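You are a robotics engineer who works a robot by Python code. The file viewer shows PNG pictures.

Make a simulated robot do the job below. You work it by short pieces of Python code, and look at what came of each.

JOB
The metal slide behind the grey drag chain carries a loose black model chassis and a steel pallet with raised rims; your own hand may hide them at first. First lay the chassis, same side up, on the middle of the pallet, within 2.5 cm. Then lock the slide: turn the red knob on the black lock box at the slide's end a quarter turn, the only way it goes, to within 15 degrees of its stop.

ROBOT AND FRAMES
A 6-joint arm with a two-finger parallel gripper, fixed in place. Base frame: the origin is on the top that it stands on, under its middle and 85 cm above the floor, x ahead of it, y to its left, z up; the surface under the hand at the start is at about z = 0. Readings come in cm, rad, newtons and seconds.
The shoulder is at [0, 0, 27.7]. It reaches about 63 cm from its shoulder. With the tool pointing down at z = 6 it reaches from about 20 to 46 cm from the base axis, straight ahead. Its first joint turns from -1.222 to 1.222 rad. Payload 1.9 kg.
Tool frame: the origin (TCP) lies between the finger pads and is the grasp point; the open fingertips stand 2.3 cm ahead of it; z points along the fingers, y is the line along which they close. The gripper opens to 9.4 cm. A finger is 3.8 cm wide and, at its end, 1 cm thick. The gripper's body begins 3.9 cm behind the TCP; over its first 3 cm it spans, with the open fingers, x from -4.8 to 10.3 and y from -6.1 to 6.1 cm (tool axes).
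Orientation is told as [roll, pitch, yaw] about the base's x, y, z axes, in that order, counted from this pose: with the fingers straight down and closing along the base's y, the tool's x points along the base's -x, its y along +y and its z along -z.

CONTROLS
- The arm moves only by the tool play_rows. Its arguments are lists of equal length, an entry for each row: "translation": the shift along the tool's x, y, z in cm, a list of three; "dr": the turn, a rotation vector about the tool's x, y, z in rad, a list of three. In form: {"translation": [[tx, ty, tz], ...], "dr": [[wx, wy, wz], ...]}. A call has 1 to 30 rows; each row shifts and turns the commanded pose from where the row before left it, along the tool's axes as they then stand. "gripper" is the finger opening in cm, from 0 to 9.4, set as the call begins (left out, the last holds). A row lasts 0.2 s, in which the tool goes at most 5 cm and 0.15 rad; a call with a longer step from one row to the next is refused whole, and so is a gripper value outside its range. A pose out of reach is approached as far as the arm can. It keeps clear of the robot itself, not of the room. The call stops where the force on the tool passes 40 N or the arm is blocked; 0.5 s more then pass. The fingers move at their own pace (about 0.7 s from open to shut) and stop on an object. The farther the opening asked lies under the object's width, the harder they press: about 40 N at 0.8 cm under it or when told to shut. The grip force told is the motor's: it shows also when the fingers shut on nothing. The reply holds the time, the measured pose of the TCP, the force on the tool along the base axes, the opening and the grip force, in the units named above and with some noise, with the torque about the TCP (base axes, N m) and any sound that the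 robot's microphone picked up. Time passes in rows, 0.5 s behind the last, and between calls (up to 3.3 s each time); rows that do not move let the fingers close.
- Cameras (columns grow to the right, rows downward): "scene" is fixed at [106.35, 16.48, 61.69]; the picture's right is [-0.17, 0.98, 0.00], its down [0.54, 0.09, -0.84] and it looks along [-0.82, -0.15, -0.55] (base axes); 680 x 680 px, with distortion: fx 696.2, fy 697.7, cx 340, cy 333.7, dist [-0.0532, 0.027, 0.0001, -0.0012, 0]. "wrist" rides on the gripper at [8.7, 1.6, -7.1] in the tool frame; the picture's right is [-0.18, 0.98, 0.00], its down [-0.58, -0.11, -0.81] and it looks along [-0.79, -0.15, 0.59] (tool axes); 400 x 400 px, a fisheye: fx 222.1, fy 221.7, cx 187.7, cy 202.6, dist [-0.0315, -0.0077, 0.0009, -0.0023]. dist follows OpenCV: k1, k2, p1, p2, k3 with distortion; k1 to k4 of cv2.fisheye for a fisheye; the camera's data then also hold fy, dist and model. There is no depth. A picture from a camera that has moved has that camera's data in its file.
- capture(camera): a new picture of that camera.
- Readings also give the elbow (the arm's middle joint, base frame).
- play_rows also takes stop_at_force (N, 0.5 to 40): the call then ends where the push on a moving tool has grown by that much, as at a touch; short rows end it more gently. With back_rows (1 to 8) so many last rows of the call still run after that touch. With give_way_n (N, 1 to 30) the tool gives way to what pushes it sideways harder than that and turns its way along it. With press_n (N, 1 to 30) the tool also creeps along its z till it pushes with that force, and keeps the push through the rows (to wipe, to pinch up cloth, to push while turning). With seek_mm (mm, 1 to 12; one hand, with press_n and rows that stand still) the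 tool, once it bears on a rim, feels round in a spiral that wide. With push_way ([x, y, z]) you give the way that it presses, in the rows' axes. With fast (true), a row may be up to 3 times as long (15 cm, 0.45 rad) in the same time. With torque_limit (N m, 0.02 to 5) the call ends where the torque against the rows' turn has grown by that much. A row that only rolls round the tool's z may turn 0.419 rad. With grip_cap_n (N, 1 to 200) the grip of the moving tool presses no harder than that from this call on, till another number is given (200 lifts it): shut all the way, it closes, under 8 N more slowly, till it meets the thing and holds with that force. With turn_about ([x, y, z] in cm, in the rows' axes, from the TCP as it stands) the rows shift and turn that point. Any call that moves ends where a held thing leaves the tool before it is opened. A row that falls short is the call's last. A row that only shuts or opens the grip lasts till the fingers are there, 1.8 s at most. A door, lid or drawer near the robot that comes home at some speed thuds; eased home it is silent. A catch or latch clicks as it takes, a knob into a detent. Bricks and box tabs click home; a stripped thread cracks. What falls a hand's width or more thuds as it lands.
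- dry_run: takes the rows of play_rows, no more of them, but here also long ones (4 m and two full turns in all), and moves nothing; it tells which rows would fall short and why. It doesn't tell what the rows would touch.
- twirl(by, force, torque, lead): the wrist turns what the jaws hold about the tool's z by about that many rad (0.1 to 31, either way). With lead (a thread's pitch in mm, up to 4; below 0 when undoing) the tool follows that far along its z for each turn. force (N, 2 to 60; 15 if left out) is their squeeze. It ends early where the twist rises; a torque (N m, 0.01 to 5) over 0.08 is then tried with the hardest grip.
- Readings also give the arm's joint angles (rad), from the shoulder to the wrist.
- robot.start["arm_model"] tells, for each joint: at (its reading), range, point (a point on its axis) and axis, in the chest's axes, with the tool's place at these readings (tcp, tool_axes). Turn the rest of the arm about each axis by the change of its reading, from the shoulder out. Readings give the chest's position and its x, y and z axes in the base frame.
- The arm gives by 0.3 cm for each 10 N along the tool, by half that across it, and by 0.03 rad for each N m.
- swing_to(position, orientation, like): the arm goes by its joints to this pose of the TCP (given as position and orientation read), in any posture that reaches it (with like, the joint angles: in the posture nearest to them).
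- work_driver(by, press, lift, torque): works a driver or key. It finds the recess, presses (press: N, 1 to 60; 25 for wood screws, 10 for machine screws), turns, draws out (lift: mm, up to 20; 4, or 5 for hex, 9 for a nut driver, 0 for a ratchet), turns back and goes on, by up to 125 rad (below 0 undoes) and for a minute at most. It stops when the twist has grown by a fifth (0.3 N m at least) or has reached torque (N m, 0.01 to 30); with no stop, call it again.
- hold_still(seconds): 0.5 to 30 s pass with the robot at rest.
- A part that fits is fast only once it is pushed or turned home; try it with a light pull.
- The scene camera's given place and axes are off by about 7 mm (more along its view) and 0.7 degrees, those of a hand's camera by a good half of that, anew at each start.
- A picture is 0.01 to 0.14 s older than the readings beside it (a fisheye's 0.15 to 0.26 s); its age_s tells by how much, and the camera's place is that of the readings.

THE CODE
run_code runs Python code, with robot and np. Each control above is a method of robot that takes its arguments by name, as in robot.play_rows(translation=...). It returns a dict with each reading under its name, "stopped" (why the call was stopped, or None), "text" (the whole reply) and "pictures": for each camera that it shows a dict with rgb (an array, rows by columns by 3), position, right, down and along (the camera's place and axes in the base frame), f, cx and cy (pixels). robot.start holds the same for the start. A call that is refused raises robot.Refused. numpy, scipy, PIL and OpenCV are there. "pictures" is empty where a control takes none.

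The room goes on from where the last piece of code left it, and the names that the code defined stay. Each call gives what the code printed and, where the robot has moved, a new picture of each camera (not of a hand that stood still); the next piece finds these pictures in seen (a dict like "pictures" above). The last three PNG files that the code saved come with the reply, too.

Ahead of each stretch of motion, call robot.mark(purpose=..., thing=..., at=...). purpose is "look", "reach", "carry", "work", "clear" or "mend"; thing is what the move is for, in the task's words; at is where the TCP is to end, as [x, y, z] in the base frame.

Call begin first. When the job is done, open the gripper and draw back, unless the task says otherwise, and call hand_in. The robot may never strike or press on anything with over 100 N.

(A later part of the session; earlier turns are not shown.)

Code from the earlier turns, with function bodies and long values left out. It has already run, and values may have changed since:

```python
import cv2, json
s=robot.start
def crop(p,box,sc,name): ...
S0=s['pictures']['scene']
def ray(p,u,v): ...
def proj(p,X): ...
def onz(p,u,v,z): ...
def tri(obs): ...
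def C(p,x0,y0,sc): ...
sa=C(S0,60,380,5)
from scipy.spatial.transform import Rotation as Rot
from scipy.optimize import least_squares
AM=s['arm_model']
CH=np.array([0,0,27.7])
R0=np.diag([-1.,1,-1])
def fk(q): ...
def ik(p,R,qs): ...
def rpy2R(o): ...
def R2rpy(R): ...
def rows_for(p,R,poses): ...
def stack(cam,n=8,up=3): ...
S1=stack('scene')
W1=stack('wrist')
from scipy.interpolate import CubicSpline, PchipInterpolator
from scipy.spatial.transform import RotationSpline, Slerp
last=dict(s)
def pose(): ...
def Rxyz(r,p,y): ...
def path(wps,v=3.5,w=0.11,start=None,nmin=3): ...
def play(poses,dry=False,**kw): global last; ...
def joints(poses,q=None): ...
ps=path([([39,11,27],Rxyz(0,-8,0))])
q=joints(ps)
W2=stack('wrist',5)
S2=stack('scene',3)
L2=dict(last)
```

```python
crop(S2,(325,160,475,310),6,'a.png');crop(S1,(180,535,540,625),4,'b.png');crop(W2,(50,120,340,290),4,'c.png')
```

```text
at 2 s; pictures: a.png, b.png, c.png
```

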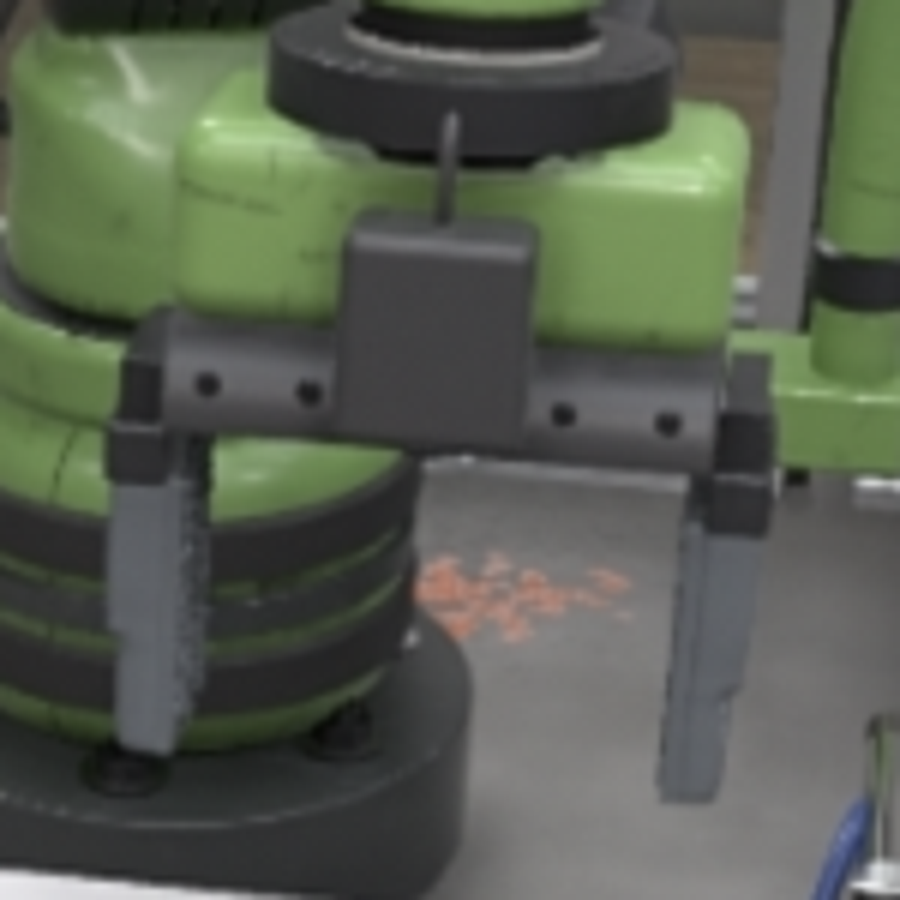

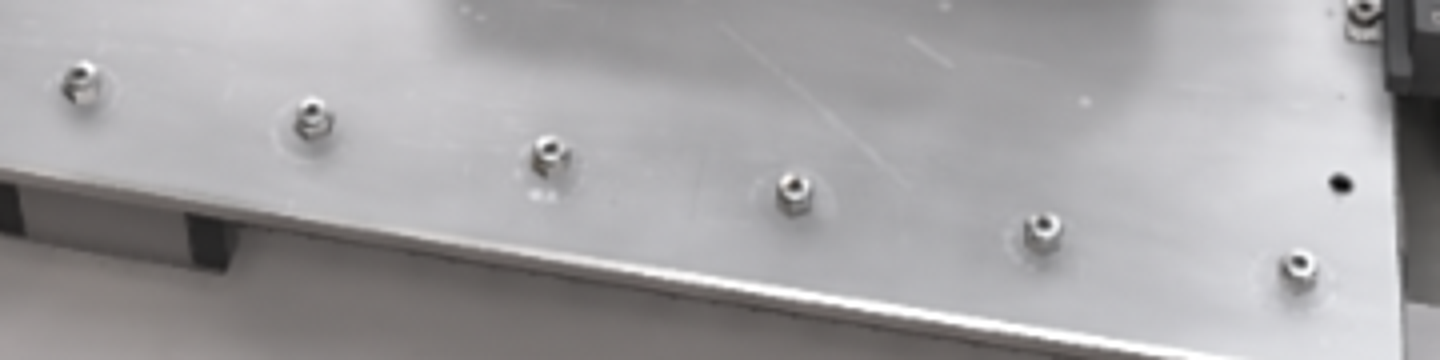

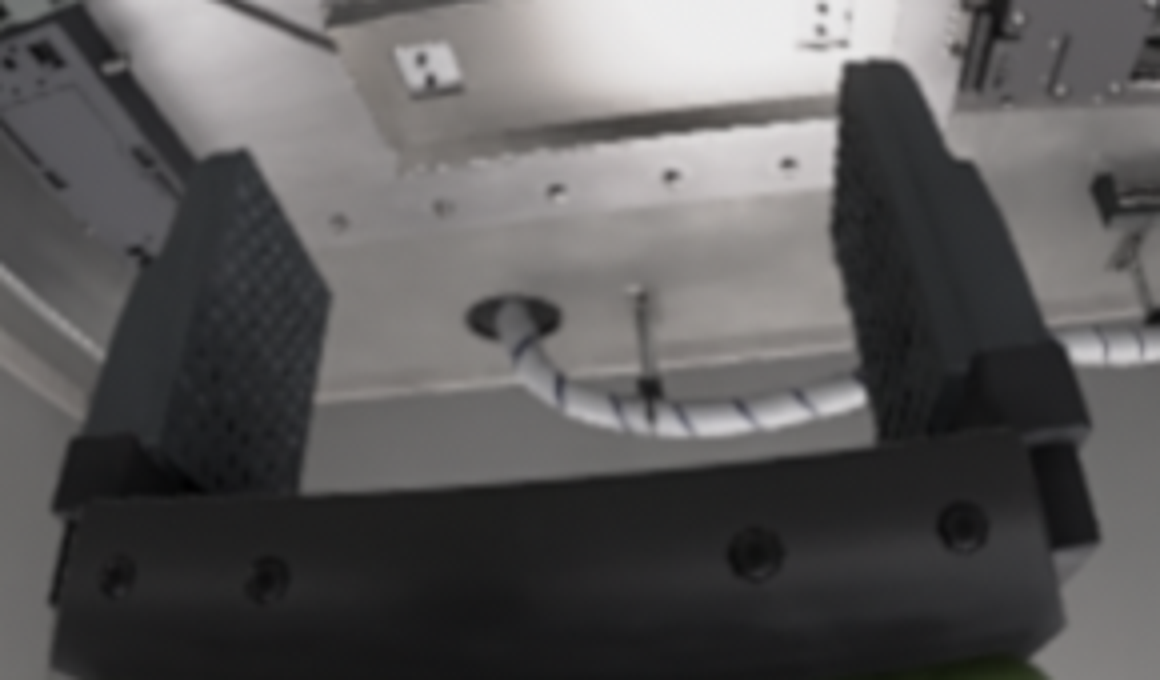

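```python
def tp(L): return np.array(L['position'],float),rpy2R(L['orientation'])
VIEW={'W0':(W1,tp(s)),'W2':(W2,tp(L2)),'S':(S1,None)}
def px(x0,y0,sc): return lambda u,v:(x0+u/sc-.5,y0+v/sc-.5)
OB=[] # (name, view, uv)
def add(view,f,**pts):
    for k,q in pts.items(): OB.append((k,view,f(*q)))
add('W0',px(170,110,8),box1=(386,541),box2=(611,532),box3=(614,650),pl1=(286,243),pl2=(283,367),hole=(343,797),s6=(322,847),r1=(470,185),r2=(693,162),r3=(904,150))
add('W0',px(0,60,4.5),b1=(812,420),b2=(702,437),b3=(115,565),b4=(158,553))
add('S',px(490,420,5),box1=(232,211),box2=(535,266),box3=(568,439),box4=(253,439),box5=(441,637),box6=(604,657),box7=(365,517),pl2=(124,59),r1=(324,111),r2=(568,141),r3=(817,169))
add('S',px(180,260,2.4),pl1=(813,367),b1=(767,150),b2=(692,143),b3=(122,88),b4=(190,93))
add('S',px(180,535,4),s1=(82,82),s2=(314,118),s3=(550,155),s4=(795,192),s5=(1043,231),s6=(1300,269),hole=(1341,183))
add('S',px(270,405,9),nrL=(298,133),frL=(138,597),pinL1=(423,446),pinL2=(403,511),sqL1=(360,383),sqL2=(532,405),sqL3=(308,538),sqL4=(485,562))
add('S',px(410,420,9),nrR=(636,202),frR=(626,694),pinR1=(401,472),pinR2=(399,540),sqR3=(303,575),sqR4=(493,598))
add('W2',px(120,100,10),nrL=(113,270),frL=(298,636),pinL1=(353,348),pinL2=(376,402),sqL1=(283,315),sqL2=(420,300),sqL3=(330,452),sqL4=(465,430),s1=(148,755),s2=(408,720),s3=(692,682))
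add('W2',px(210,85,10),nrR=(665,237),pinR1=(456,371),pinR2=(452,426),sqR3=(392,474),sqR4=(524,467),s4=(78,792),s5=(371,762))
add('W2',px(280,15,8),pl1=(215,108),r1=(360,141),r2=(592,203),box1=(255,612),box2=(518,656),box3=(461,842),box4=(196,878),box5=(281,1020),box6=(391,1016),box7=(267,925))
# tool-fixed points: (camera view, tool pose, xyz in tool, uv)
TB=[('W2',tp(L2),(1.9,-4.29,2.3),px(50,120,4)(245,149)),('W2',tp(L2),(-1.9,-4.29,2.3),px(50,120,4)(332,292)),('W2',tp(L2),(1.9,4.29,2.3),px(50,120,4)(843,62)),('W2',tp(L2),(-1.9,4.29,2.3),px(50,120,4)(831,222)),
('S',tp(L2),(-1.9,-4.29,2.3),px(325,160,6)(172,757)),('S',tp(L2),(-1.9,4.29,2.3),px(325,160,6)(660,802)),
('S',tp(s),(-1.9,-4.7,2.3),px(440,0,4.2)(268,736)),('S',tp(s),(-1.9,4.7,2.3),px(440,0,4.2)(594,758))]
for v,(p,R),x,uv in TB: print(v,proj(VIEW[v][0],p+R@np.array(x))[0],np.array(uv))
def corr(v,x):
    p,t=VIEW[v];o=dict(p)
    if t is None: dR=Rot.from_rotvec(x[3:6]).as_matrix();dp=x[:3]
    else: dR=Rot.from_rotvec(t[1]@x[9:12]).as_matrix();dp=t[1]@x[6:9]
    o['position']=p['position']+dp
    for k in('right','down','along'): o[k]=dR@p[k]
    return o
EQ=[(2,['s1','s2','s3','s4','s5','s6'],.08),(2,['box1','box2','box3','box4','box5','box6'],.04),(2,['r1','r2','r3'],.04),(2,['b1','b2','b3','b4'],.1),(2,['nrL','nrR','frL','frR'],.05),(2,['sqL1','sqL2','sqL3','sqL4','sqR3','sqR4'],.05)]
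def BA(show=True):
    global XC,PTS
    names=sorted({o[0] for o in OB});X0=[]
    for n in names:
        ob=[(VIEW[v][0],*uv) for k,v,uv in OB if k==n]
        X0.append(tri(ob)[0] if len(ob)>1 else onz(*ob[0],8))
    X0=np.array(X0);ix={n:i for i,n in enumerate(names)}
    wv=[v for v in VIEW if v!='S']
    def cams(x):
        cs={v:corr(v,x) for v in VIEW}
        for j,v in enumerate(wv):
            e=x[12+6*j:18+6*j];dR=Rot.from_rotvec(e[3:]).as_matrix();cs[v]['position']=cs[v]['position']+e[:3]
            for k in('right','down','along'): cs[v][k]=dR@cs[v][k]
        return cs
    n0=12+6*len(wv)
    def f(x):
        X=x[n0:].reshape(-1,3);cs=cams(x);r=[]
        for v in VIEW:
            ob=[o for o in OB if o[1]==v]
            if ob: r.append(((proj(cs[v],X[[ix[o[0]] for o in ob]])-np.array([o[2] for o in ob]))/.5).ravel())
        for v,(p,R),t,uv in TB: r.append((proj(corr(v,x),p+R@np.array(t))[0]-uv)/1.0)
        for ax,g,sg in EQ:
            z=X[[ix[n] for n in g],ax];r.append((z-z.mean())/sg)
        r+=[x[:3]/.5,x[3:6]/.008,x[6:9]/.25,x[9:12]/.005,(x[12:n0].reshape(-1,6)/[.04,.04,.04,.0015,.0015,.0015]).ravel(),(X-X0).ravel()/30]
        return np.concatenate(r)
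    r=least_squares(f,np.r_[np.zeros(n0),X0.ravel()],loss='soft_l1',x_scale='jac')
    XC=r.x[:12];PTS=dict(zip(names,r.x[n0:].reshape(-1,3)))
    print('cost',r.cost,'n',len(r.fun),'corr',XC)
    cs=cams(r.x)
    if show:
        for n in names: print(n,PTS[n],[(v,round(float(np.linalg.norm(proj(cs[v],PTS[n])[0]-uv)),1)) for k,v,uv in OB if k==n])
    print([ (v,(proj(corr(v,r.x),p+R@np.array(t))[0]-uv).round(1)) for v,(p,R),t,uv in TB])
    return cs
CS=BA()
```

```text
W2 [107.807 150.497] [110.75 156.75]
W2 [131.225 191.452] [132.5 192.5]
W2 [262.58  127.241] [260.25 135.  ]
W2 [259.499 175.932] [257.25 175.  ]
S [354.797 285.983] [353.167 285.667]
S [434.394 292.957] [434.5   293.167]
S [502.999 174.151] [503.31  174.738]
S [579.697 179.364] [580.929 179.976]
cost 25.36134919475453 n 338 corr [-0.013 -0.053 -0.261  0.008  0.002  0.003  0.75   0.137 -0.355  0.002
 -0.005 -0.001]
b1 [30.445 23.363 15.496] [('W0', 0.3), ('S', 0.2)]
b2 [30.462 19.497 15.481] [('W0', 0.1), ('S', 0.1)]
b3 [ 30.52  -11.478  15.419] [('W0', 0.3), ('S', 0.1)]
b4 [30.418 -7.653 15.468] [('W0', 0.1), ('S', 0.0)]
box1 [46.105 28.376  7.317] [('W0', 0.5), ('S', 0.1), ('W2', 0.3)]
box2 [46.696 34.927  7.319] [('W0', 0.4), ('S', 0.2), ('W2', 0.2)]
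box3 [51.899 34.995  7.346] [('W0', 0.3), ('S', 0.1), ('W2', 0.2)]
box4 [53.048 28.434  7.337] [('S', 0.2), ('W2', 0.3)]
box5 [57.691 31.813  7.337] [('S', 0.1), ('W2', 0.2)]
box6 [57.641 34.946  7.337] [('S', 0.0), ('W2', 0.1)]
box7 [54.667 30.626  7.205] [('S', 0.0), ('W2', 0.0)]
frL [55.491  1.919 10.192] [('S', 0.1), ('W2', 0.2)]
frR [55.446 21.841 10.172] [('S', 0.0)]
hole [61.217 25.907  5.46 ] [('W0', 0.1), ('S', 0.0)]
nrL [47.065  1.919 10.17 ] [('S', 0.2), ('W2', 0.2)]
nrR [47.188 21.817 10.153] [('S', 0.3), ('W2', 0.6)]
pinL1 [50.778  4.251  8.665] [('S', 0.2), ('W2', 0.2)]
pinL2 [51.972  4.259  8.699] [('S', 0.1), ('W2', 0.2)]
pinR1 [50.797 19.297  8.65 ] [('S', 0.1), ('W2', 0.1)]
pinR2 [51.937 19.312  8.649] [('S', 0.2), ('W2', 0.3)]
pl1 [36.109 26.938  6.081] [('W0', 0.4), ('S', 0.1), ('W2', 0.3)]
pl2 [39.98  26.327  6.213] [('W0', 0.1), ('S', 0.1)]
r1 [37.182 31.832  2.953] [('W0', 0.2), ('S', 0.1), ('W2', 0.1)]
r2 [37.184 37.838  2.945] [('W0', 0.3), ('S', 0.2), ('W2', 0.1)]
r3 [37.157 43.861  2.952] [('W0', 0.3), ('S', 0.1)]
s1 [64.008 -4.752  5.7  ] [('S', 0.1), ('W2', 0.4)]
s2 [64.007  1.167  5.729] [('S', 0.0), ('W2', 0.2)]
s3 [64.019  7.059  5.734] [('S', 0.1), ('W2', 0.3)]
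s4 [63.961 12.984  5.692] [('S', 0.1), ('W2', 0.2)]
s5 [64.003 18.894  5.687] [('S', 0.1), ('W2', 0.2)]
s6 [64.019 24.86   5.7  ] [('W0', 0.2), ('S', 0.0)]
sqL1 [49.886  3.33   8.746] [('S', 0.4), ('W2', 0.7)]
sqL2 [49.95   5.475  8.78 ] [('S', 0.1), ('W2', 0.1)]
sqL3 [52.753  3.265  8.794] [('S', 0.1), ('W2', 0.3)]
sqL4 [52.772  5.441  8.797] [('S', 0.2), ('W2', 0.2)]
sqR3 [52.799 18.268  8.762] [('S', 0.3), ('W2', 0.4)]
sqR4 [52.812 20.442  8.778] [('S', 0.0), ('W2', 0.0)]
[('W2', array([ 1.6, -1.8])), ('W2', array([1.6, 0.6])), ('W2', array([-1.9, -1.3])), ('W2', array([-1.4,  3.8])), ('S', array([ 1.4, -1. ])), ('S', array([-0.3, -0.8])), ('S', array([ 0.5, -0.5])), ('S', array([-0.4,  0.2]))]
at 2 s; pictures: none, as the robot has not moved
```

```python
Sc=CS['S'];f=px(60,380,5)
for z in(7.4,7.6): print([onz(Sc,*f(*q),z) for q in [(478,128),(757,163),(470,728),(138,672)]])
print('pins',[onz(Sc,*f(*q),7.1) for q in [(372,250),(762,300),(597,627),(166,565)]])
print('wall',onz(Sc,*f(465,75),5.4),onz(Sc,52,556,5.4))
print('chain end',tri([(Sc,*px(180,260,2.4)(155,150)),(CS['W2'],*px(0,0,3)(90,418))]),tri([(Sc,*px(180,260,2.4)(172,120)),(CS['W2'],*px(0,0,3)(45,360))]))
ps=path([([44,-3,24.5],Rxyz(0,-18,0)),([49,-13.5,17],Rxyz(0,-26,0))])
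print(play(ps,dry=True))
for p,R in ps: print(p,p+R@[10.3,1.6,-3.9])
```

```text
[array([ 44.654, -17.272,   7.4  ]), array([ 44.637, -10.096,   7.4  ]), array([62.646, -9.955,  7.4  ]), array([ 62.559, -17.199,   7.4  ])]
[array([ 44.883, -17.147,   7.6  ]), array([44.865, -9.998,  7.6  ]), array([62.808, -9.858,  7.6  ]), array([ 62.721, -17.075,   7.6  ])]
pins [array([ 49.089, -18.129,   7.1  ]), array([49.015, -8.502,  7.1  ]), array([59.335, -8.575,  7.1  ]), array([ 59.427, -18.209,   7.1  ])]
wall [ 40.38 -19.71   5.4 ] [ 66.727 -19.287   5.4  ]
chain end (array([38.84, -6.98, 17.06]), [0.0, 0.0]) (array([35.6 , -7.05, 16.86]), [0.02, 0.02])
every row is in reach
[39.531  9.314 26.862] [28.742 10.901 29.083]
[40.568  6.168 26.579] [29.704  7.758 28.398]
[41.626  3.144 26.073] [30.703  4.737 27.487]
[42.704  0.247 25.407] [31.736  1.843 26.414]
[43.801 -2.519 24.643] [32.804 -0.919 25.242]
[44.918 -5.158 23.655] [33.907 -3.558 23.889]
[46.058 -7.689 22.172] [35.045 -6.089 22.051]
[ 47.219 -10.105  20.298] [36.216 -8.505 19.821]
[ 48.401 -12.4    18.145] [ 37.419 -10.8    17.313]
[ 49.  -13.5  17. ] [ 38.033 -11.9    15.99 ]
at 2 s; pictures: scene, wrist
```

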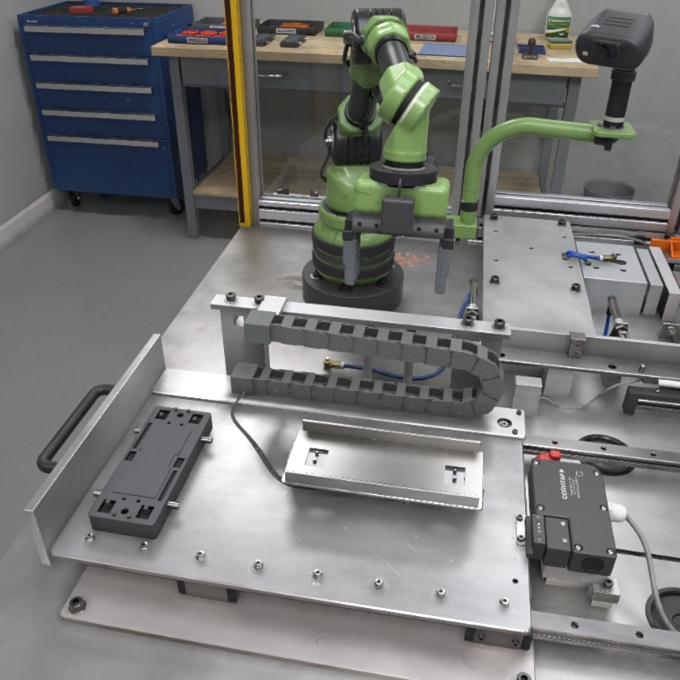

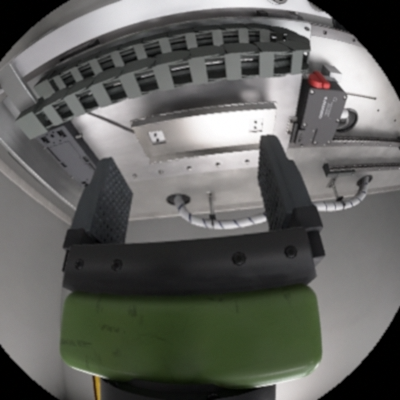

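```python
ps=path([([45.5,-8,25],Rxyz(0,-19,0)),([49,-13.5,18],Rxyz(0,-25,0))])
print(play(ps,dry=True))
for p,R in ps: print(p,p+R@[10.3,1.6,-3.9])
robot.mark(purpose='reach',thing='black model chassis',at=[51,-13.55,8.8])
play(ps);L3=dict(last)
W3=stack('wrist',5);S3=stack('scene',3)
crop(W3,(40,0,340,250),4,'a.png');crop(S3,(100,200,300,450),4,'b.png');crop(W3,(250,20,400,200),6,'c.png')
```

```text
every row is in reach
[39.508  9.002 26.887] [28.725 10.589 29.139]
[40.51   5.348 26.781] [29.662  6.937 28.694]
[41.546  1.962 26.571] [30.644  3.554 28.143]
[42.613 -1.155 26.26 ] [31.667  0.439 27.49 ]
[43.706 -4.003 25.851] [32.728 -2.407 26.737]
[44.823 -6.584 25.347] [33.822 -4.986 25.887]
[45.963 -8.898 24.601] [34.95  -7.298 24.775]
[ 47.149 -10.941  22.531] [36.138 -9.341 22.308]
[ 48.376 -12.714  19.567] [ 37.38  -11.114  18.947]
[ 49.  -13.5  18. ] [ 38.017 -11.9    17.182]
clock: 5.0
position: [49.02, -13.51, 18.23]
orientation: [0.006, -0.435, -0.006]
wrist_force: [0.0, -1.3, -1.0]
moment: [-0.02, 0.0, 0.03]
finger_gap: 8.58
grasp_force: 0.0
joint angles: [0.311, 1.101, 0.0, 0.78, -0.087, 0.993, -0.661]
elbow: [23.02, -7.53, 37.19]
joints allow a turn about the tool's z of: [3.665, -2.269]
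chest position: [0.06, -0.04, 27.63]
chest axes: [[1.0, 0.0, 0.0], [0.0, 1.0, 0.0], [0.0, 0.0, 1.0]]
at 5 s; pictures: scene, wrist, a.png, b.png, c.png
```

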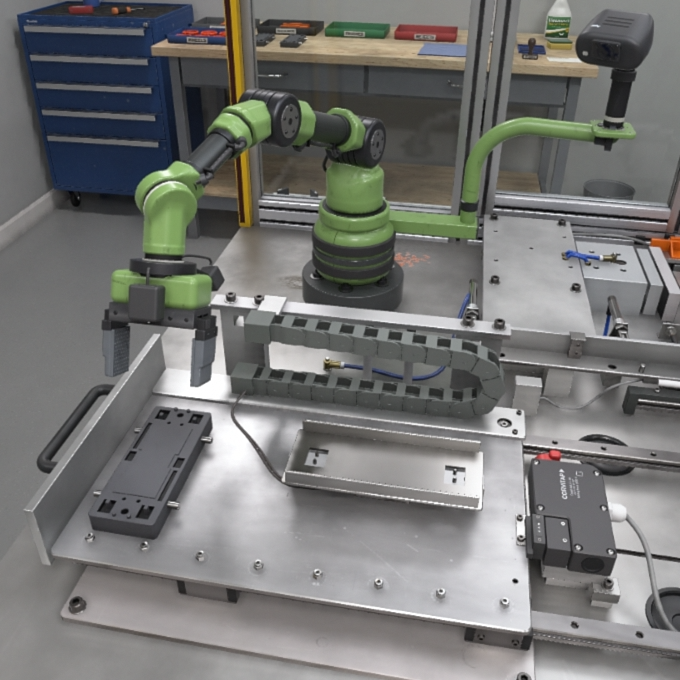

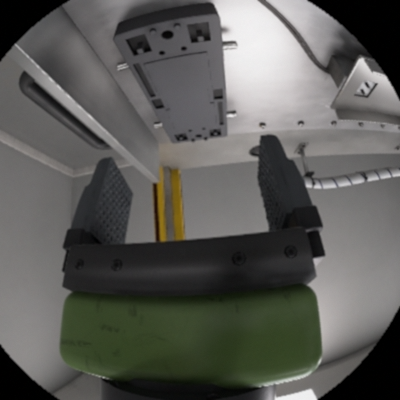

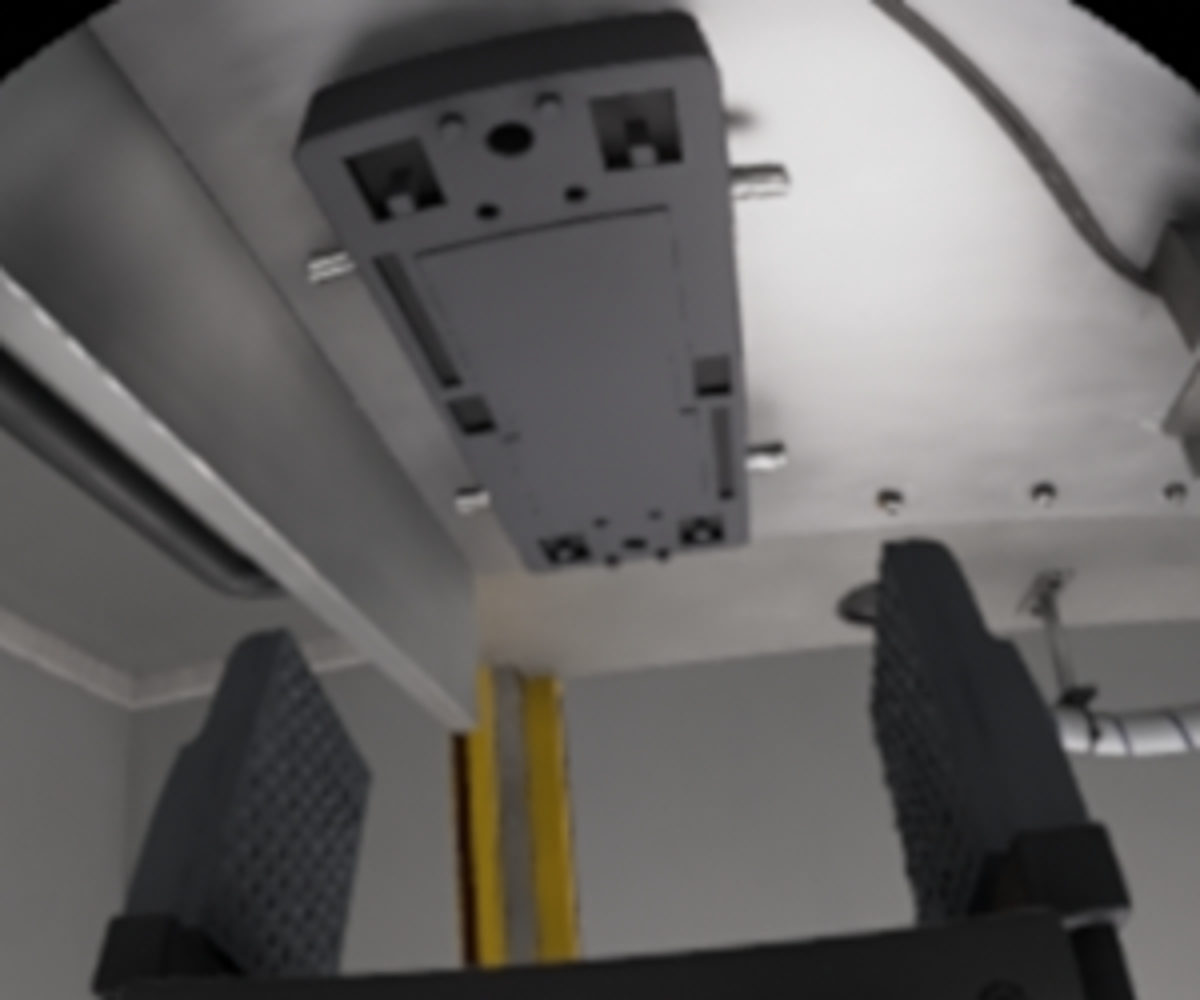

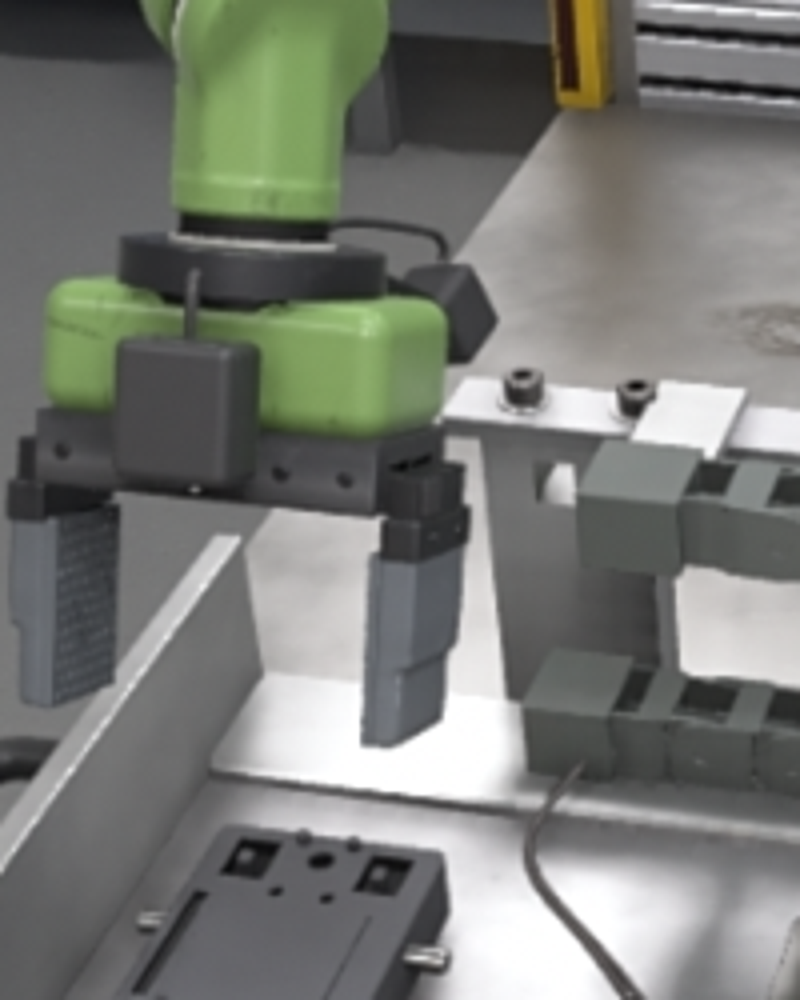

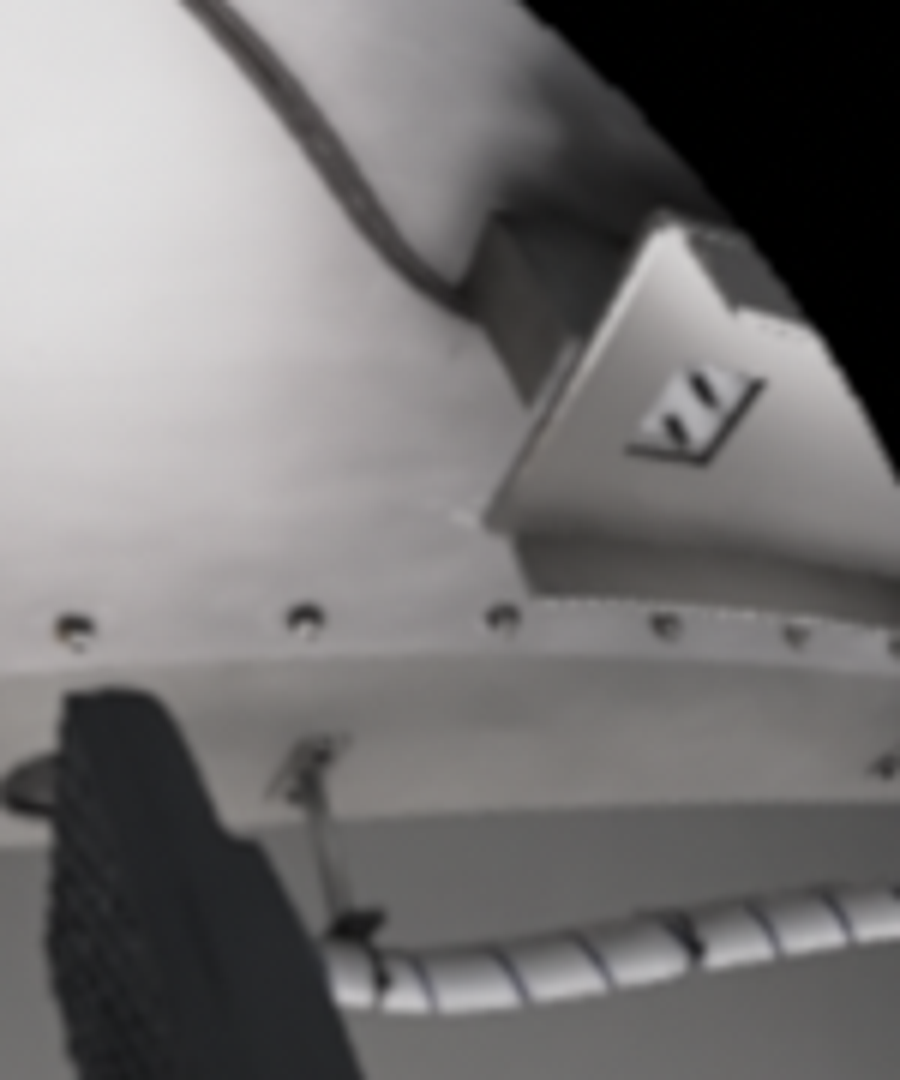

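```python
def settle(n=4):
    global last
    rs=[robot.capture(camera='wrist') for _ in range(n)]
    if 'position' in rs[0]:
        last=dict(rs[-1]);last['position']=np.mean([r['position'] for r in rs],0);last['orientation']=np.mean([r['orientation'] for r in rs],0)
    print(rs[0]['text'],last['position'],last['orientation']);return dict(last)
L3=settle()
for W,L in((W1,s),(W2,L2),(W3,L3)):
    p,R=tp(L);print(R.T@(W['position']-p),R.T@W['along'],R.T@W['right'])
VIEW['W3']=(W3,tp(L3))
add('W3',px(250,20,6),s1=(76,632),s2=(306,621),s3=(504,621),s4=(666,627),s5=(796,636),frL=(533,597),nrL=(737,313),pinL1=(705,391),pinL2=(678,433),sqL3=(624,450),sqL4=(707,468),sqL2=(768,380))
add('W3',px(40,0,4),cN=(510,138),cN1=(487,211),cN2=(575,193),cF=(634,544),cF1=(601,523),cF2=(655,515),qa=(343,158),qb=(423,137),qc=(589,97),qd=(675,89),qe=(732,392),qf=(466,436),pNL=(309,273),pNR=(789,180),pFL=(456,500),pFR=(787,456),wallT=(474,728))
add('S',px(60,380,5),cN=(601,176),cN1=(545,214),cN2=(609,223),cF=(323,657),cF1=(320,594),cF2=(392,605),qa=(499,148),qb=(553,153),qc=(663,169),qd=(718,175),qe=(601,441),qf=(322,400),pNL=(372,250),pNR=(760,300),pFL=(168,565),pFR=(594,627))
add('S',px(0,0,1),wallT=(34,512))
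EQ.append((2,['cN','cN1','cN2','cF','cF1','cF2','qa','qb','qc','qd','qe','qf'],.04))
TB0=list(TB)
TB=[t for t in TB0 if t[0]=='S']+[('S',tp(L3),(-1.9,-4.29,2.3),px(100,200,4)(52,708)),('S',tp(L3),(-1.9,4.29,2.3),px(100,200,4)(360,745)),('S',tp(L3),(1.9,-4.29,2.3),px(100,200,4)(113,684))]
CS=BA()
p,R=tp(L2)
for v,_,t,uv in TB0[:4]:
    o,d=ray(CS['W2'],*uv);o=R.T@(o-p);d=R.T@d;print(t,o+d*(t[1]-o[1])/d[1])
```

```text
taken [49.02, -13.51, 18.23] [0.006, -0.435, -0.006]
[ 8.763  1.542 -7.1  ] [-0.792 -0.146  0.593] [-0.182  0.983 -0.002]
[ 8.674  1.585 -7.083] [-0.792 -0.146  0.592] [-0.183  0.983 -0.002]
[ 8.706  1.777 -7.002] [-0.794 -0.148  0.59 ] [-0.184  0.983 -0.001]
cost 32.3703285247793 n 497 corr [-0.202 -0.05  -0.228  0.006  0.001  0.003  0.506  0.091 -0.401  0.004
 -0.004 -0.001]
b1 [30.642 23.302 15.672] [('W0', 0.3), ('S', 0.2)]
b2 [30.657 19.453 15.662] [('W0', 0.2), ('S', 0.1)]
b3 [ 30.698 -11.382  15.637] [('W0', 0.2), ('S', 0.1)]
b4 [30.601 -7.574 15.683] [('W0', 0.2), ('S', 0.1)]
box1 [46.241 28.274  7.525] [('W0', 0.5), ('S', 0.1), ('W2', 0.4)]
box2 [46.833 34.794  7.524] [('W0', 0.4), ('S', 0.2), ('W2', 0.2)]
box3 [52.01  34.861  7.552] [('W0', 0.4), ('S', 0.1), ('W2', 0.1)]
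box4 [53.146 28.329  7.546] [('S', 0.2), ('W2', 0.3)]
box5 [57.769 31.692  7.544] [('S', 0.1), ('W2', 0.2)]
box6 [57.723 34.809  7.544] [('S', 0.0), ('W2', 0.1)]
box7 [54.761 30.509  7.416] [('S', 0.0), ('W2', 0.0)]
cF [ 61.664 -13.468   7.897] [('W3', 0.1), ('S', 0.1)]
cF1 [ 60.071 -14.249   7.902] [('W3', 0.1), ('S', 0.1)]
cF2 [ 60.068 -12.659   7.898] [('W3', 0.0), ('S', 0.0)]
cN [ 46.155 -13.447   7.89 ] [('W3', 0.1), ('S', 0.2)]
cN1 [ 47.745 -14.247   7.896] [('W3', 0.2), ('S', 0.3)]
cN2 [ 47.743 -12.654   7.888] [('W3', 0.1), ('S', 0.3)]
frL [55.532  1.92  10.398] [('S', 0.2), ('W2', 0.5), ('W3', 0.4)]
frR [55.544 21.768 10.399] [('S', 0.0)]
hole [61.289 25.807  5.704] [('W0', 0.1), ('S', 0.0)]
nrL [47.249  1.943 10.427] [('S', 0.3), ('W2', 0.5), ('W3', 0.5)]
nrR [47.317 21.745 10.373] [('S', 0.4), ('W2', 0.7)]
pFL [ 59.049 -18.343   6.895] [('W3', 0.3), ('S', 0.3)]
pFR [59.091 -8.701  7.024] [('W3', 0.4), ('S', 0.4)]
pNL [ 48.788 -18.279   7.019] [('W3', 0.1), ('S', 0.2)]
pNR [48.736 -8.664  7.002] [('W3', 0.1), ('S', 0.1)]
pinL1 [50.844  4.274  8.906] [('S', 0.2), ('W2', 0.3), ('W3', 0.4)]
pinL2 [52.05   4.278  8.946] [('S', 0.1), ('W2', 0.2), ('W3', 0.2)]
pinR1 [50.903 19.233  8.87 ] [('S', 0.1), ('W2', 0.1)]
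pinR2 [52.037 19.248  8.87 ] [('S', 0.2), ('W2', 0.3)]
pl1 [36.291 26.842  6.289] [('W0', 0.5), ('S', 0.1), ('W2', 0.4)]
pl2 [40.143 26.236  6.428] [('W0', 0.1), ('S', 0.1)]
qa [ 45.628 -16.203   7.889] [('W3', 0.2), ('S', 0.3)]
qb [ 45.655 -14.805   7.91 ] [('W3', 0.2), ('S', 0.5)]
qc [ 45.593 -12.04    7.881] [('W3', 0.2), ('S', 0.3)]
qd [ 45.64  -10.663   7.901] [('W3', 0.1), ('S', 0.1)]
qe [ 54.648 -10.196   7.878] [('W3', 0.2), ('S', 0.3)]
qf [ 54.661 -16.68    7.904] [('W3', 0.1), ('S', 0.1)]
r1 [37.359 31.714  3.161] [('W0', 0.2), ('S', 0.1), ('W2', 0.2)]
r2 [37.363 37.694  3.151] [('W0', 0.4), ('S', 0.2), ('W2', 0.1)]
r3 [37.34  43.689  3.155] [('W0', 0.3), ('S', 0.1)]
s1 [64.053 -4.706  5.99 ] [('S', 0.2), ('W2', 0.5), ('W3', 0.1)]
s2 [64.05   1.178  6.005] [('S', 0.1), ('W2', 0.1), ('W3', 0.1)]
s3 [64.07   7.051  6.014] [('S', 0.2), ('W2', 0.3), ('W3', 0.1)]
s4 [64.039 12.943  5.987] [('S', 0.1), ('W2', 0.5), ('W3', 0.4)]
s5 [64.069 18.825  5.962] [('S', 0.1), ('W2', 0.4), ('W3', 0.1)]
s6 [64.094 24.76   5.972] [('W0', 0.2), ('S', 0.0)]
sqL1 [49.973  3.34   8.97 ] [('S', 0.4), ('W2', 0.6)]
sqL2 [50.048  5.469  8.999] [('S', 0.2), ('W2', 0.2), ('W3', 0.1)]
sqL3 [52.762  3.285  8.993] [('S', 0.2), ('W2', 0.8), ('W3', 0.5)]
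sqL4 [52.832  5.453  9.024] [('S', 0.2), ('W2', 0.4), ('W3', 0.3)]
sqR3 [52.892 18.21   8.98 ] [('S', 0.3), ('W2', 0.4)]
sqR4 [52.908 20.372  8.995] [('S', 0.0), ('W2', 0.0)]
wallT [ 66.384 -19.916  11.539] [('W3', 1.8), ('S', 0.5)]
[('S', array([ 1.3, -0.3])), ('S', array([-0.2, -0.2])), ('S', array([ 0.6, -0.4])), ('S', array([-0.2,  0.2])), ('S', array([-0.4,  0.5])), ('S', array([-1.6,  0.2])), ('S', array([ 0.5, -0.1]))]
(1.9, -4.29, 2.3) [ 1.81  -4.29   1.951]
(-1.9, -4.29, 2.3) [-1.821 -4.29   2.072]
(1.9, 4.29, 2.3) [1.915 4.29  1.832]
(-1.9, 4.29, 2.3) [-1.423  4.29   1.961]
at 5 s; pictures: none, as the robot has not moved
```

```python
def camR(W): 
    M=np.stack([W['right'],W['down'],W['along']],1);u,_,vt=np.linalg.svd(M);return u@vt
pS=np.array(AM['tcp'])+CH
MT=R0.T@(W1['position']-pS);MR=R0.T@camR(W1);print(MT)
def toolof(W):
    R=camR(W)@MR.T;return W['position']-R@MT,R
for W in(W1,W2,W3): p,R=toolof(W);print(p,R2rpy(R))
def settle():
    global last
    W=robot.capture(camera='wrist')['pictures']['wrist'];p,R=toolof(W)
    last=dict(last);last['position']=p;last['orientation']=R2rpy(R);return p,R
for k,W in(('W0',W1),('W2',W2),('W3',W3)): VIEW[k]=(W,toolof(W))
def mkTB(hw,tz):
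    T1,T2,T3=toolof(W1),toolof(W2),toolof(W3)
    return [('W2',T2,(hw,-4.29,tz),px(50,120,4)(245,149)),('W2',T2,(-hw,-4.29,tz),px(50,120,4)(332,292)),('W2',T2,(hw,4.29,tz),px(50,120,4)(843,62)),('W2',T2,(-hw,4.29,tz),px(50,120,4)(831,228)),
('S',T2,(-hw,-4.29,tz),px(325,160,6)(172,757)),('S',T2,(-hw,4.29,tz),px(325,160,6)(660,802)),
('S',T1,(-hw,-4.7,tz),px(440,0,4.2)(268,736)),('S',T1,(-hw,4.7,tz),px(440,0,4.2)(594,758)),
('S',T3,(-hw,-4.29,tz),px(100,200,4)(52,708)),('S',T3,(-hw,4.29,tz),px(100,200,4)(360,745)),('S',T3,(hw,-4.29,tz),px(100,200,4)(113,684))]
for hw,tz in((1.9,2.3),(1.8,1.9),(1.8,2.1)):
    TB=mkTB(hw,tz);CS=BA(False);print(hw,tz,PTS['cN'],PTS['cF'],PTS['nrL'],PTS['frL'],PTS['sqL2'],PTS['hole'])
zt=PTS['cN'][2];f=px(40,0,4);w=CS['W3']
print('left edge',[onz(w,*f(*q),zt) for q in[(305,180),(383,300),(470,455),(525,560)]])
print('right edge',[onz(w,*f(*q),zt) for q in[(720,90),(738,280),(746,420),(748,530)]])
print('near edge',[onz(w,*f(*q),zt) for q in[(400,113),(600,68)]],[onz(w,*f(*q),PTS['hole'][2]) for q in[(400,62),(600,18)]])
print('wall bottom',[onz(w,*f(*q),PTS['hole'][2]) for q in[(90,27),(250,255),(400,468)]])
for z in(11.5,11.8,12.1): print('wall top',[onz(w,*f(*q),z) for q in[(3,270),(210,470),(474,728)]],onz(CS['S'],*px(100,200,4)(240,537),z),onz(CS['S'],*px(60,380,5)(3,462),z))
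```

```text
[ 8.69  1.59 -7.05]
[18.38 26.81 33.31] [0. 0. 0.]
[39.038 10.938 26.942] [-0.002 -0.141  0.004]
[ 49.036 -13.325  18.223] [ 0.004 -0.439 -0.005]
cost 38.41025184888762 n 505 corr [-0.304 -0.043 -0.364  0.008  0.002  0.003  0.656  0.128 -0.314  0.003
 -0.004 -0.002]
[('W2', array([ 1.2, -1.7])), ('W2', array([1.4, 1. ])), ('W2', array([-1.2, -1.4])), ('W2', array([-0.8,  2.6])), ('S', array([ 0.9, -0.7])), ('S', array([-0.3, -0.5])), ('S', array([ 0.4, -0.9])), ('S', array([-0.3, -0.3])), ('S', array([-0.1,  0.4])), ('S', array([-1. ,  0.3])), ('S', array([ 0.9, -0. ]))]
1.9 2.3 [ 46.045 -13.376   7.793] [ 61.556 -13.383   7.799] [47.122  1.997 10.337] [55.405  1.983 10.31 ] [49.915  5.527  8.914] [61.138 25.872  5.639]
cost 36.35388555913845 n 505 corr [-0.453 -0.119 -0.081  0.008  0.003  0.002  0.611  0.143 -0.713  0.003
 -0.003 -0.   ]
[('W2', array([ 1.5, -0.8])), ('W2', array([ 0.7, -0. ])), ('W2', array([-1.3, -0.4])), ('W2', array([-0.7,  1.3])), ('S', array([ 1. , -0.9])), ('S', array([-0.3, -0.8])), ('S', array([ 0.3, -1. ])), ('S', array([-0.3, -0.5])), ('S', array([0.2, 0.3])), ('S', array([-0.6,  0.2])), ('S', array([0.3, 0.2]))]
1.8 1.9 [ 45.895 -13.352   8.192] [ 61.387 -13.374   8.193] [46.999  2.005 10.742] [55.271  1.981 10.712] [49.791  5.527  9.321] [61.018 25.829  6.044]
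cost 35.989871854809934 n 505 corr [-0.387 -0.083 -0.217  0.008  0.003  0.003  0.622  0.136 -0.519  0.003
 -0.004 -0.001]
[('W2', array([ 1.6, -0.8])), ('W2', array([ 0.7, -0.1])), ('W2', array([-1.3, -0.4])), ('W2', array([-0.7,  1.3])), ('S', array([ 1. , -0.9])), ('S', array([-0.3, -0.7])), ('S', array([ 0.4, -1. ])), ('S', array([-0.3, -0.5])), ('S', array([0.3, 0.3])), ('S', array([-0.7,  0.2])), ('S', array([0.4, 0.2]))]
1.8 2.1 [ 45.974 -13.357   8.003] [ 61.471 -13.371   8.006] [47.065  2.007 10.552] [55.34   1.987 10.524] [49.856  5.532  9.131] [61.079 25.852  5.858]
left edge [array([ 45.644, -16.88 ,   8.003]), array([ 49.233, -16.739,   8.003]), array([ 55.328, -16.731,   8.003]), array([ 61.443, -16.799,   8.003])]
right edge [array([45.587, -9.861,  8.003]), array([50.534, -9.836,  8.003]), array([55.661, -9.824,  8.003]), array([61.514, -9.869,  8.003])]
near edge [array([ 44.842, -14.892,   8.003]), array([ 44.809, -11.672,   8.003])] [array([ 44.838, -15.048,   5.858]), array([ 44.815, -11.485,   5.858])]
wall bottom [array([ 41.109, -19.636,   5.858]), array([ 48.493, -19.724,   5.858]), array([ 58.153, -19.722,   5.858])]
wall top [array([ 42.58 , -19.976,  11.5  ]), array([ 48.937, -19.991,  11.5  ]), array([ 66.864, -20.247,  11.5  ])] [ 34.726 -20.035  11.5  ] [ 60.757 -20.011  11.5  ]
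wall top [array([ 42.418, -19.714,  11.8  ]), array([ 48.577, -19.729,  11.8  ]), array([ 65.944, -19.976,  11.8  ])] [ 35.153 -19.816  11.8  ] [ 61.028 -19.792  11.8  ]
wall top [array([ 42.257, -19.452,  12.1  ]), array([ 48.217, -19.466,  12.1  ]), array([ 65.023, -19.705,  12.1  ])] [ 35.581 -19.597  12.1  ] [ 61.299 -19.574  12.1  ]
at 5 s; pictures: none, as the robot has not moved
```

```python
TB=mkTB(1.85,2.2);CS=BA(False)
for i in range(3): print(settle()[0],last['orientation'])
G=np.array([52.0,-13.32,9.45]);RG_=Rxyz(0,-30,0)
ps=path([([51.3,-13.32,12.5],Rxyz(0,-29.5,0)),(G,RG_)],v=1.6)
print(play(ps,dry=True))
robot.mark(purpose='reach',thing='black model chassis',at=G.tolist())
play(ps)
W4=stack('wrist',4);S4=stack('scene',3);print(settle()[0],last['orientation'])
crop(W4,(0,0,400,300),3,'a.png');crop(S4,(50,330,270,560),4.5,'b.png')
```

```text
cost 36.87149860447155 n 505 corr [-0.346 -0.062 -0.29   0.008  0.003  0.003  0.641  0.133 -0.416  0.003
 -0.004 -0.001]
[('W2', array([ 1.4, -1.3])), ('W2', array([1.1, 0.5])), ('W2', array([-1.3, -0.8])), ('W2', array([-0.8,  2. ])), ('S', array([ 1. , -0.8])), ('S', array([-0.3, -0.6])), ('S', array([ 0.4, -1. ])), ('S', array([-0.3, -0.4])), ('S', array([0.1, 0.3])), ('S', array([-0.8,  0.3])), ('S', array([0.6, 0.1]))]
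[ 49.036 -13.325  18.223] [ 0.004 -0.439 -0.005]
[ 49.036 -13.325  18.223] [ 0.004 -0.439 -0.005]
[ 49.036 -13.325  18.223] [ 0.004 -0.439 -0.005]
every row is in reach
clock: 7.0
position: [51.9, -13.5, 9.29]
orientation: [-0.003, -0.517, 0.003]
wrist_force: [0.3, 0.7, 0.2]
moment: [-0.02, -0.02, 0.0]
finger_gap: 8.58
grasp_force: 0.1
joint angles: [0.298, 1.429, 0.0, 0.51, 0.003, 0.834, -0.651]
elbow: [24.78, -7.66, 28.74]
joints allow a turn about the tool's z of: [3.665, -2.269]
chest position: [0.06, -0.04, 27.63]
chest axes: [[1.0, 0.0, 0.0], [0.0, 1.0, 0.0], [0.0, 0.0, 1.0]]
[ 51.687 -13.437   9.468] [-0.005 -0.518  0.006]
at 7 s; pictures: scene, wrist, a.png, b.png
```

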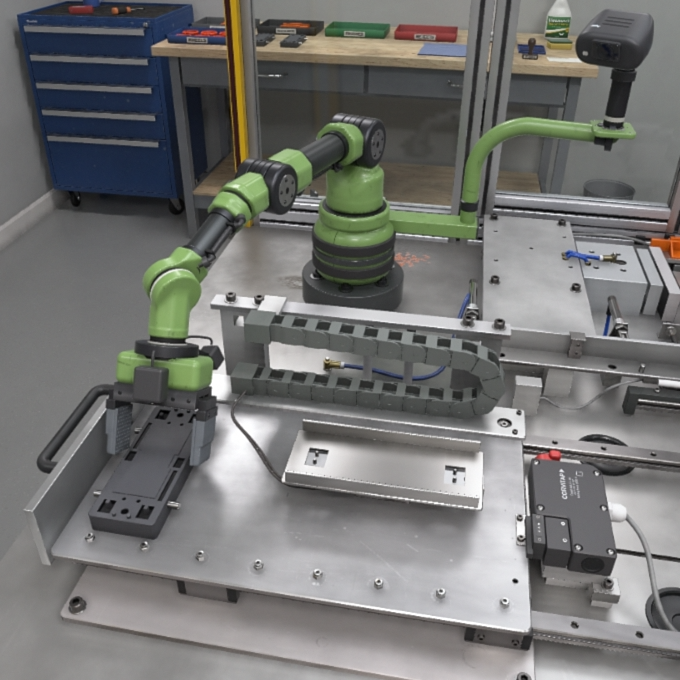

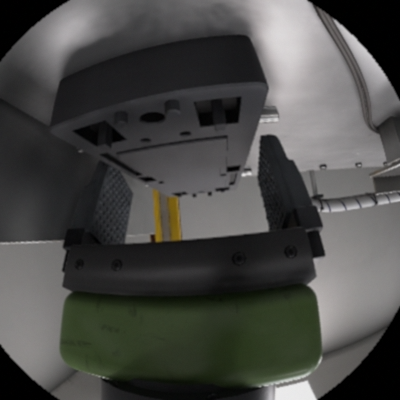

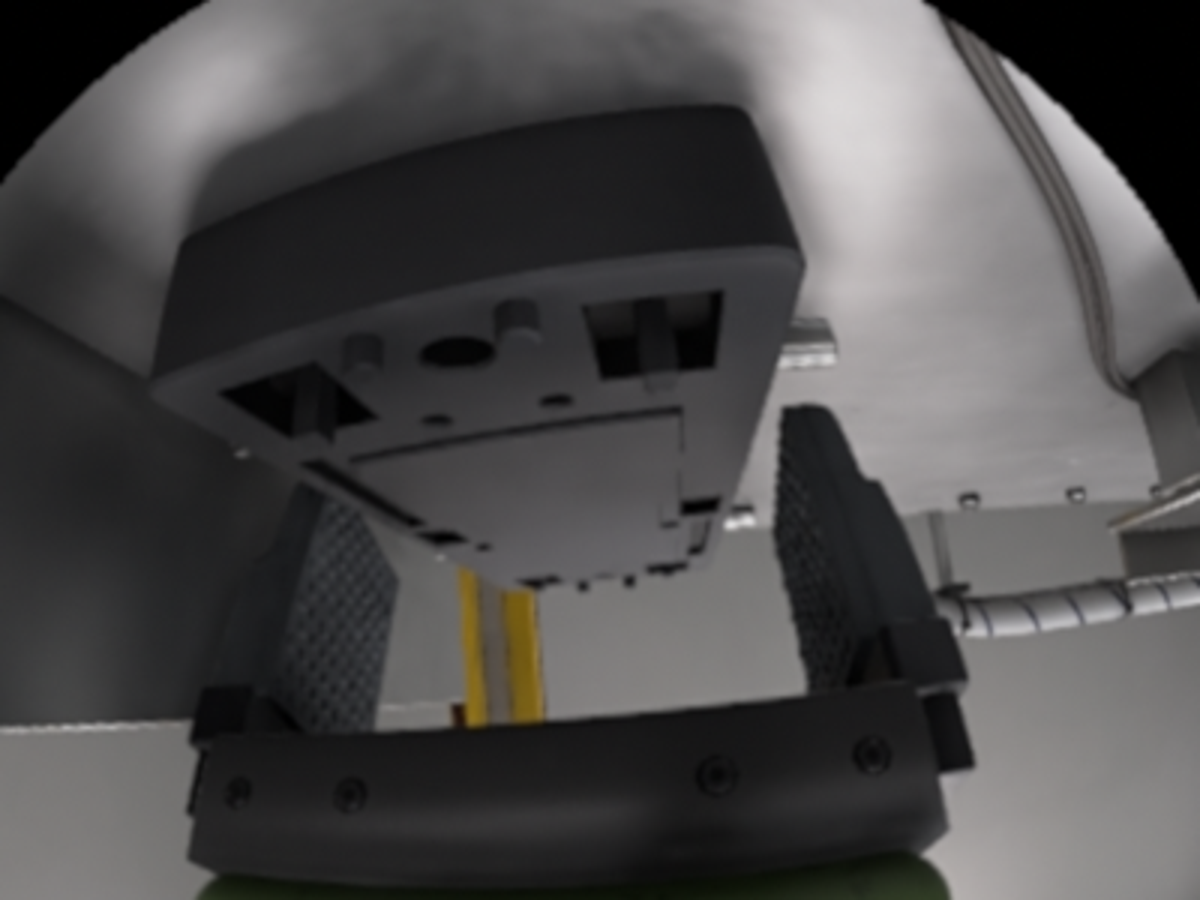

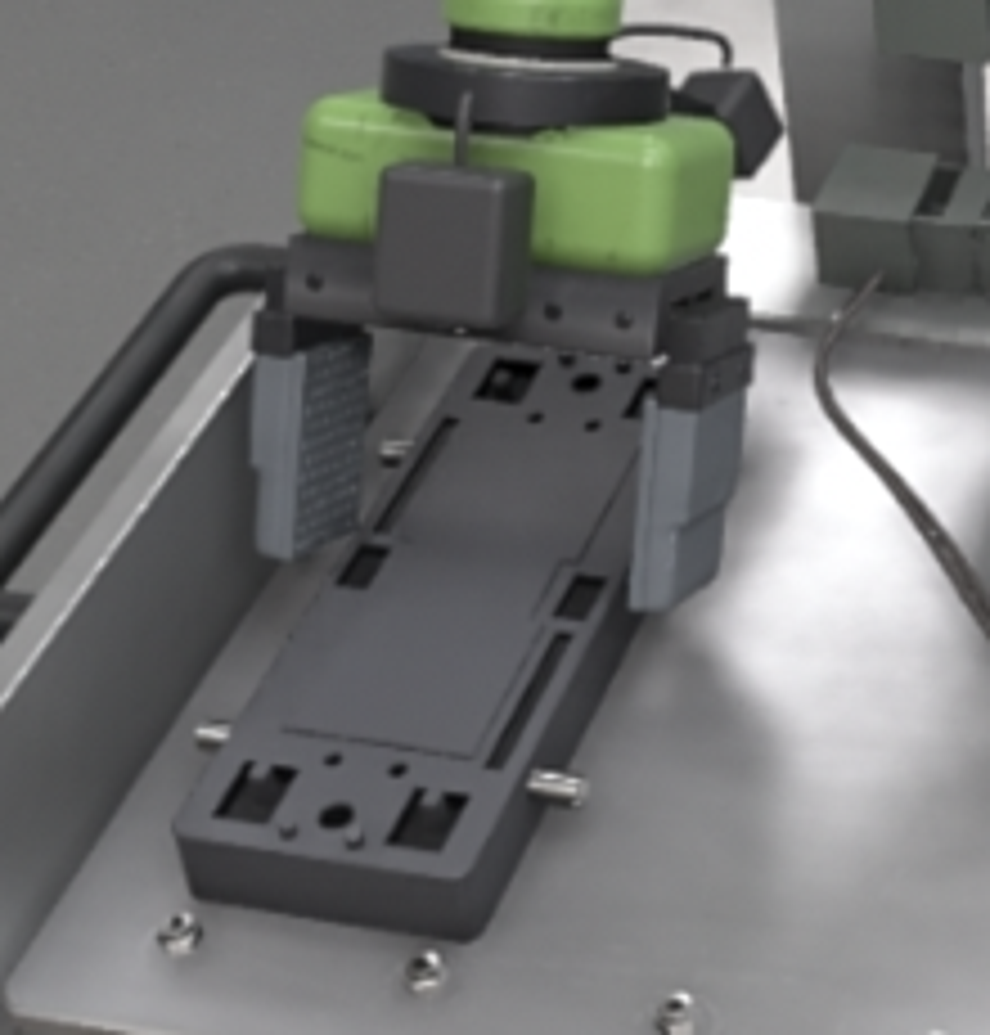

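```python
def compose(c,a,b): 
    return c[0]+c[1]@a[1].T@(np.array(b[0])-a[0]), c[1]@a[1].T@b[1]
c1=compose((pS,R0),tp(s),([39,11,27],Rxyz(0,-8,0)));c2=compose(c1,tp(L2),([49,-13.5,18],Rxyz(0,-25,0)));c3=compose(c2,toolof(W3),(G,RG_))
for c,L,W in((c1,L2,W2),(c2,L3,W3),(c3,last,W4)):
    a,b,_=fk(np.array(L['joint angles']));print('cmd',c[0],R2rpy(c[1]),'fk',a,R2rpy(b),'cam',toolof(W)[0],R2rpy(toolof(W)[1]))
VIEW['W4']=(W4,toolof(W4))
add('W4',px(0,0,3),cN=(457,352),cN1=(436,419),cN2=(556,400),qa=(219,392),qb=(315,361),qc=(582,305),qd=(724,290),qe=(718,512),s1=(969,500),s2=(1076,495),pNR=(833,342),pFR=(754,517))
import inspect
T4=toolof(W4)
for t in[(-1.85,-4.29,2.2),(-1.85,4.29,2.2),(1.85,-4.29,2.2)]:
    print(t,[(proj(CS['S'],T[0]+T[1]@np.array(t))[0]+.5-[50,330])*4.5 for T in(T4,c3)])
for k,v,uv in OB:
    if v=='W4': print(k,proj(corr('W4',XC),PTS[k])[0]-uv)
def resect(W,obs):
    p,R=toolof(W)
    def cam(x):
        R2=Rot.from_rotvec(x[3:]).as_matrix()@R;o=dict(W);o['position']=p+x[:3]+R2@(MT+XC[6:9])
        M=R2@Rot.from_rotvec(XC[9:12]).as_matrix()@MR;o['right'],o['down'],o['along']=M.T;return o,(p+x[:3],R2)
    r=least_squares(lambda x:np.r_[((proj(cam(x)[0],[o[0] for o in obs])-np.array([o[1] for o in obs]))/.7).ravel(),x[:3]/.2,x[3:]/.003],np.zeros(6),loss='soft_l1')
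    print('resect cost',r.cost,r.x);return cam(r.x)
w4,t4=resect(W4,[(PTS[k],uv) for k,v,uv in OB if v=='W4']);print(t4[0],R2rpy(t4[1]),'corner',t4[0]+t4[1]@[1.85,0,2.2],PTS['cN'],PTS['cF'])
```

```text
cmd [38.962 11.011 27.05 ] [ 0.    -0.14   0.002] fk [39.067 10.875 26.928] [-0.001 -0.139  0.003] cam [39.038 10.938 26.942] [-0.002 -0.141  0.004]
cmd [ 48.945 -13.398  18.098] [ 0.002 -0.436 -0.001] fk [ 49.052 -13.437  18.201] [ 0.005 -0.438 -0.005] cam [ 49.036 -13.325  18.223] [ 0.004 -0.439 -0.005]
cmd [ 51.884 -13.398   9.317] [-0.002 -0.521  0.005] fk [ 51.851 -13.409   9.395] [-0.004 -0.517  0.005] cam [ 51.687 -13.437   9.468] [-0.005 -0.518  0.006]
(-1.85, -4.29, 2.2) [array([289.776, 558.459]), array([288.85 , 568.873])]
(-1.85, 4.29, 2.2) [array([622.455, 605.439]), array([621.777, 615.514])]
(1.85, -4.29, 2.2) [array([356.348, 526.901]), array([355.67 , 537.189])]
cN [6.605 4.449]
cN1 [5.251 3.593]
cN2 [5.434 3.392]
qa [5.488 2.865]
qb [8.886 4.068]
qc [6.845 4.025]
qd [6.483 5.768]
qe [2.223 1.86 ]
s1 [-43.113   5.227]
s2 [-34.79    3.582]
pNR [3.581 5.474]
pFR [1.579 1.226]
resect cost 124.0454939748859 [ 0.147  0.14   0.129  0.001 -0.002 -0.006]
[ 51.834 -13.297   9.597] [-0.003 -0.52  -0.001] corner [ 51.323 -13.304   6.769] [ 46.008 -13.366   7.898] [ 61.513 -13.376   7.902]
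at 7 s; pictures: none, as the robot has not moved
```

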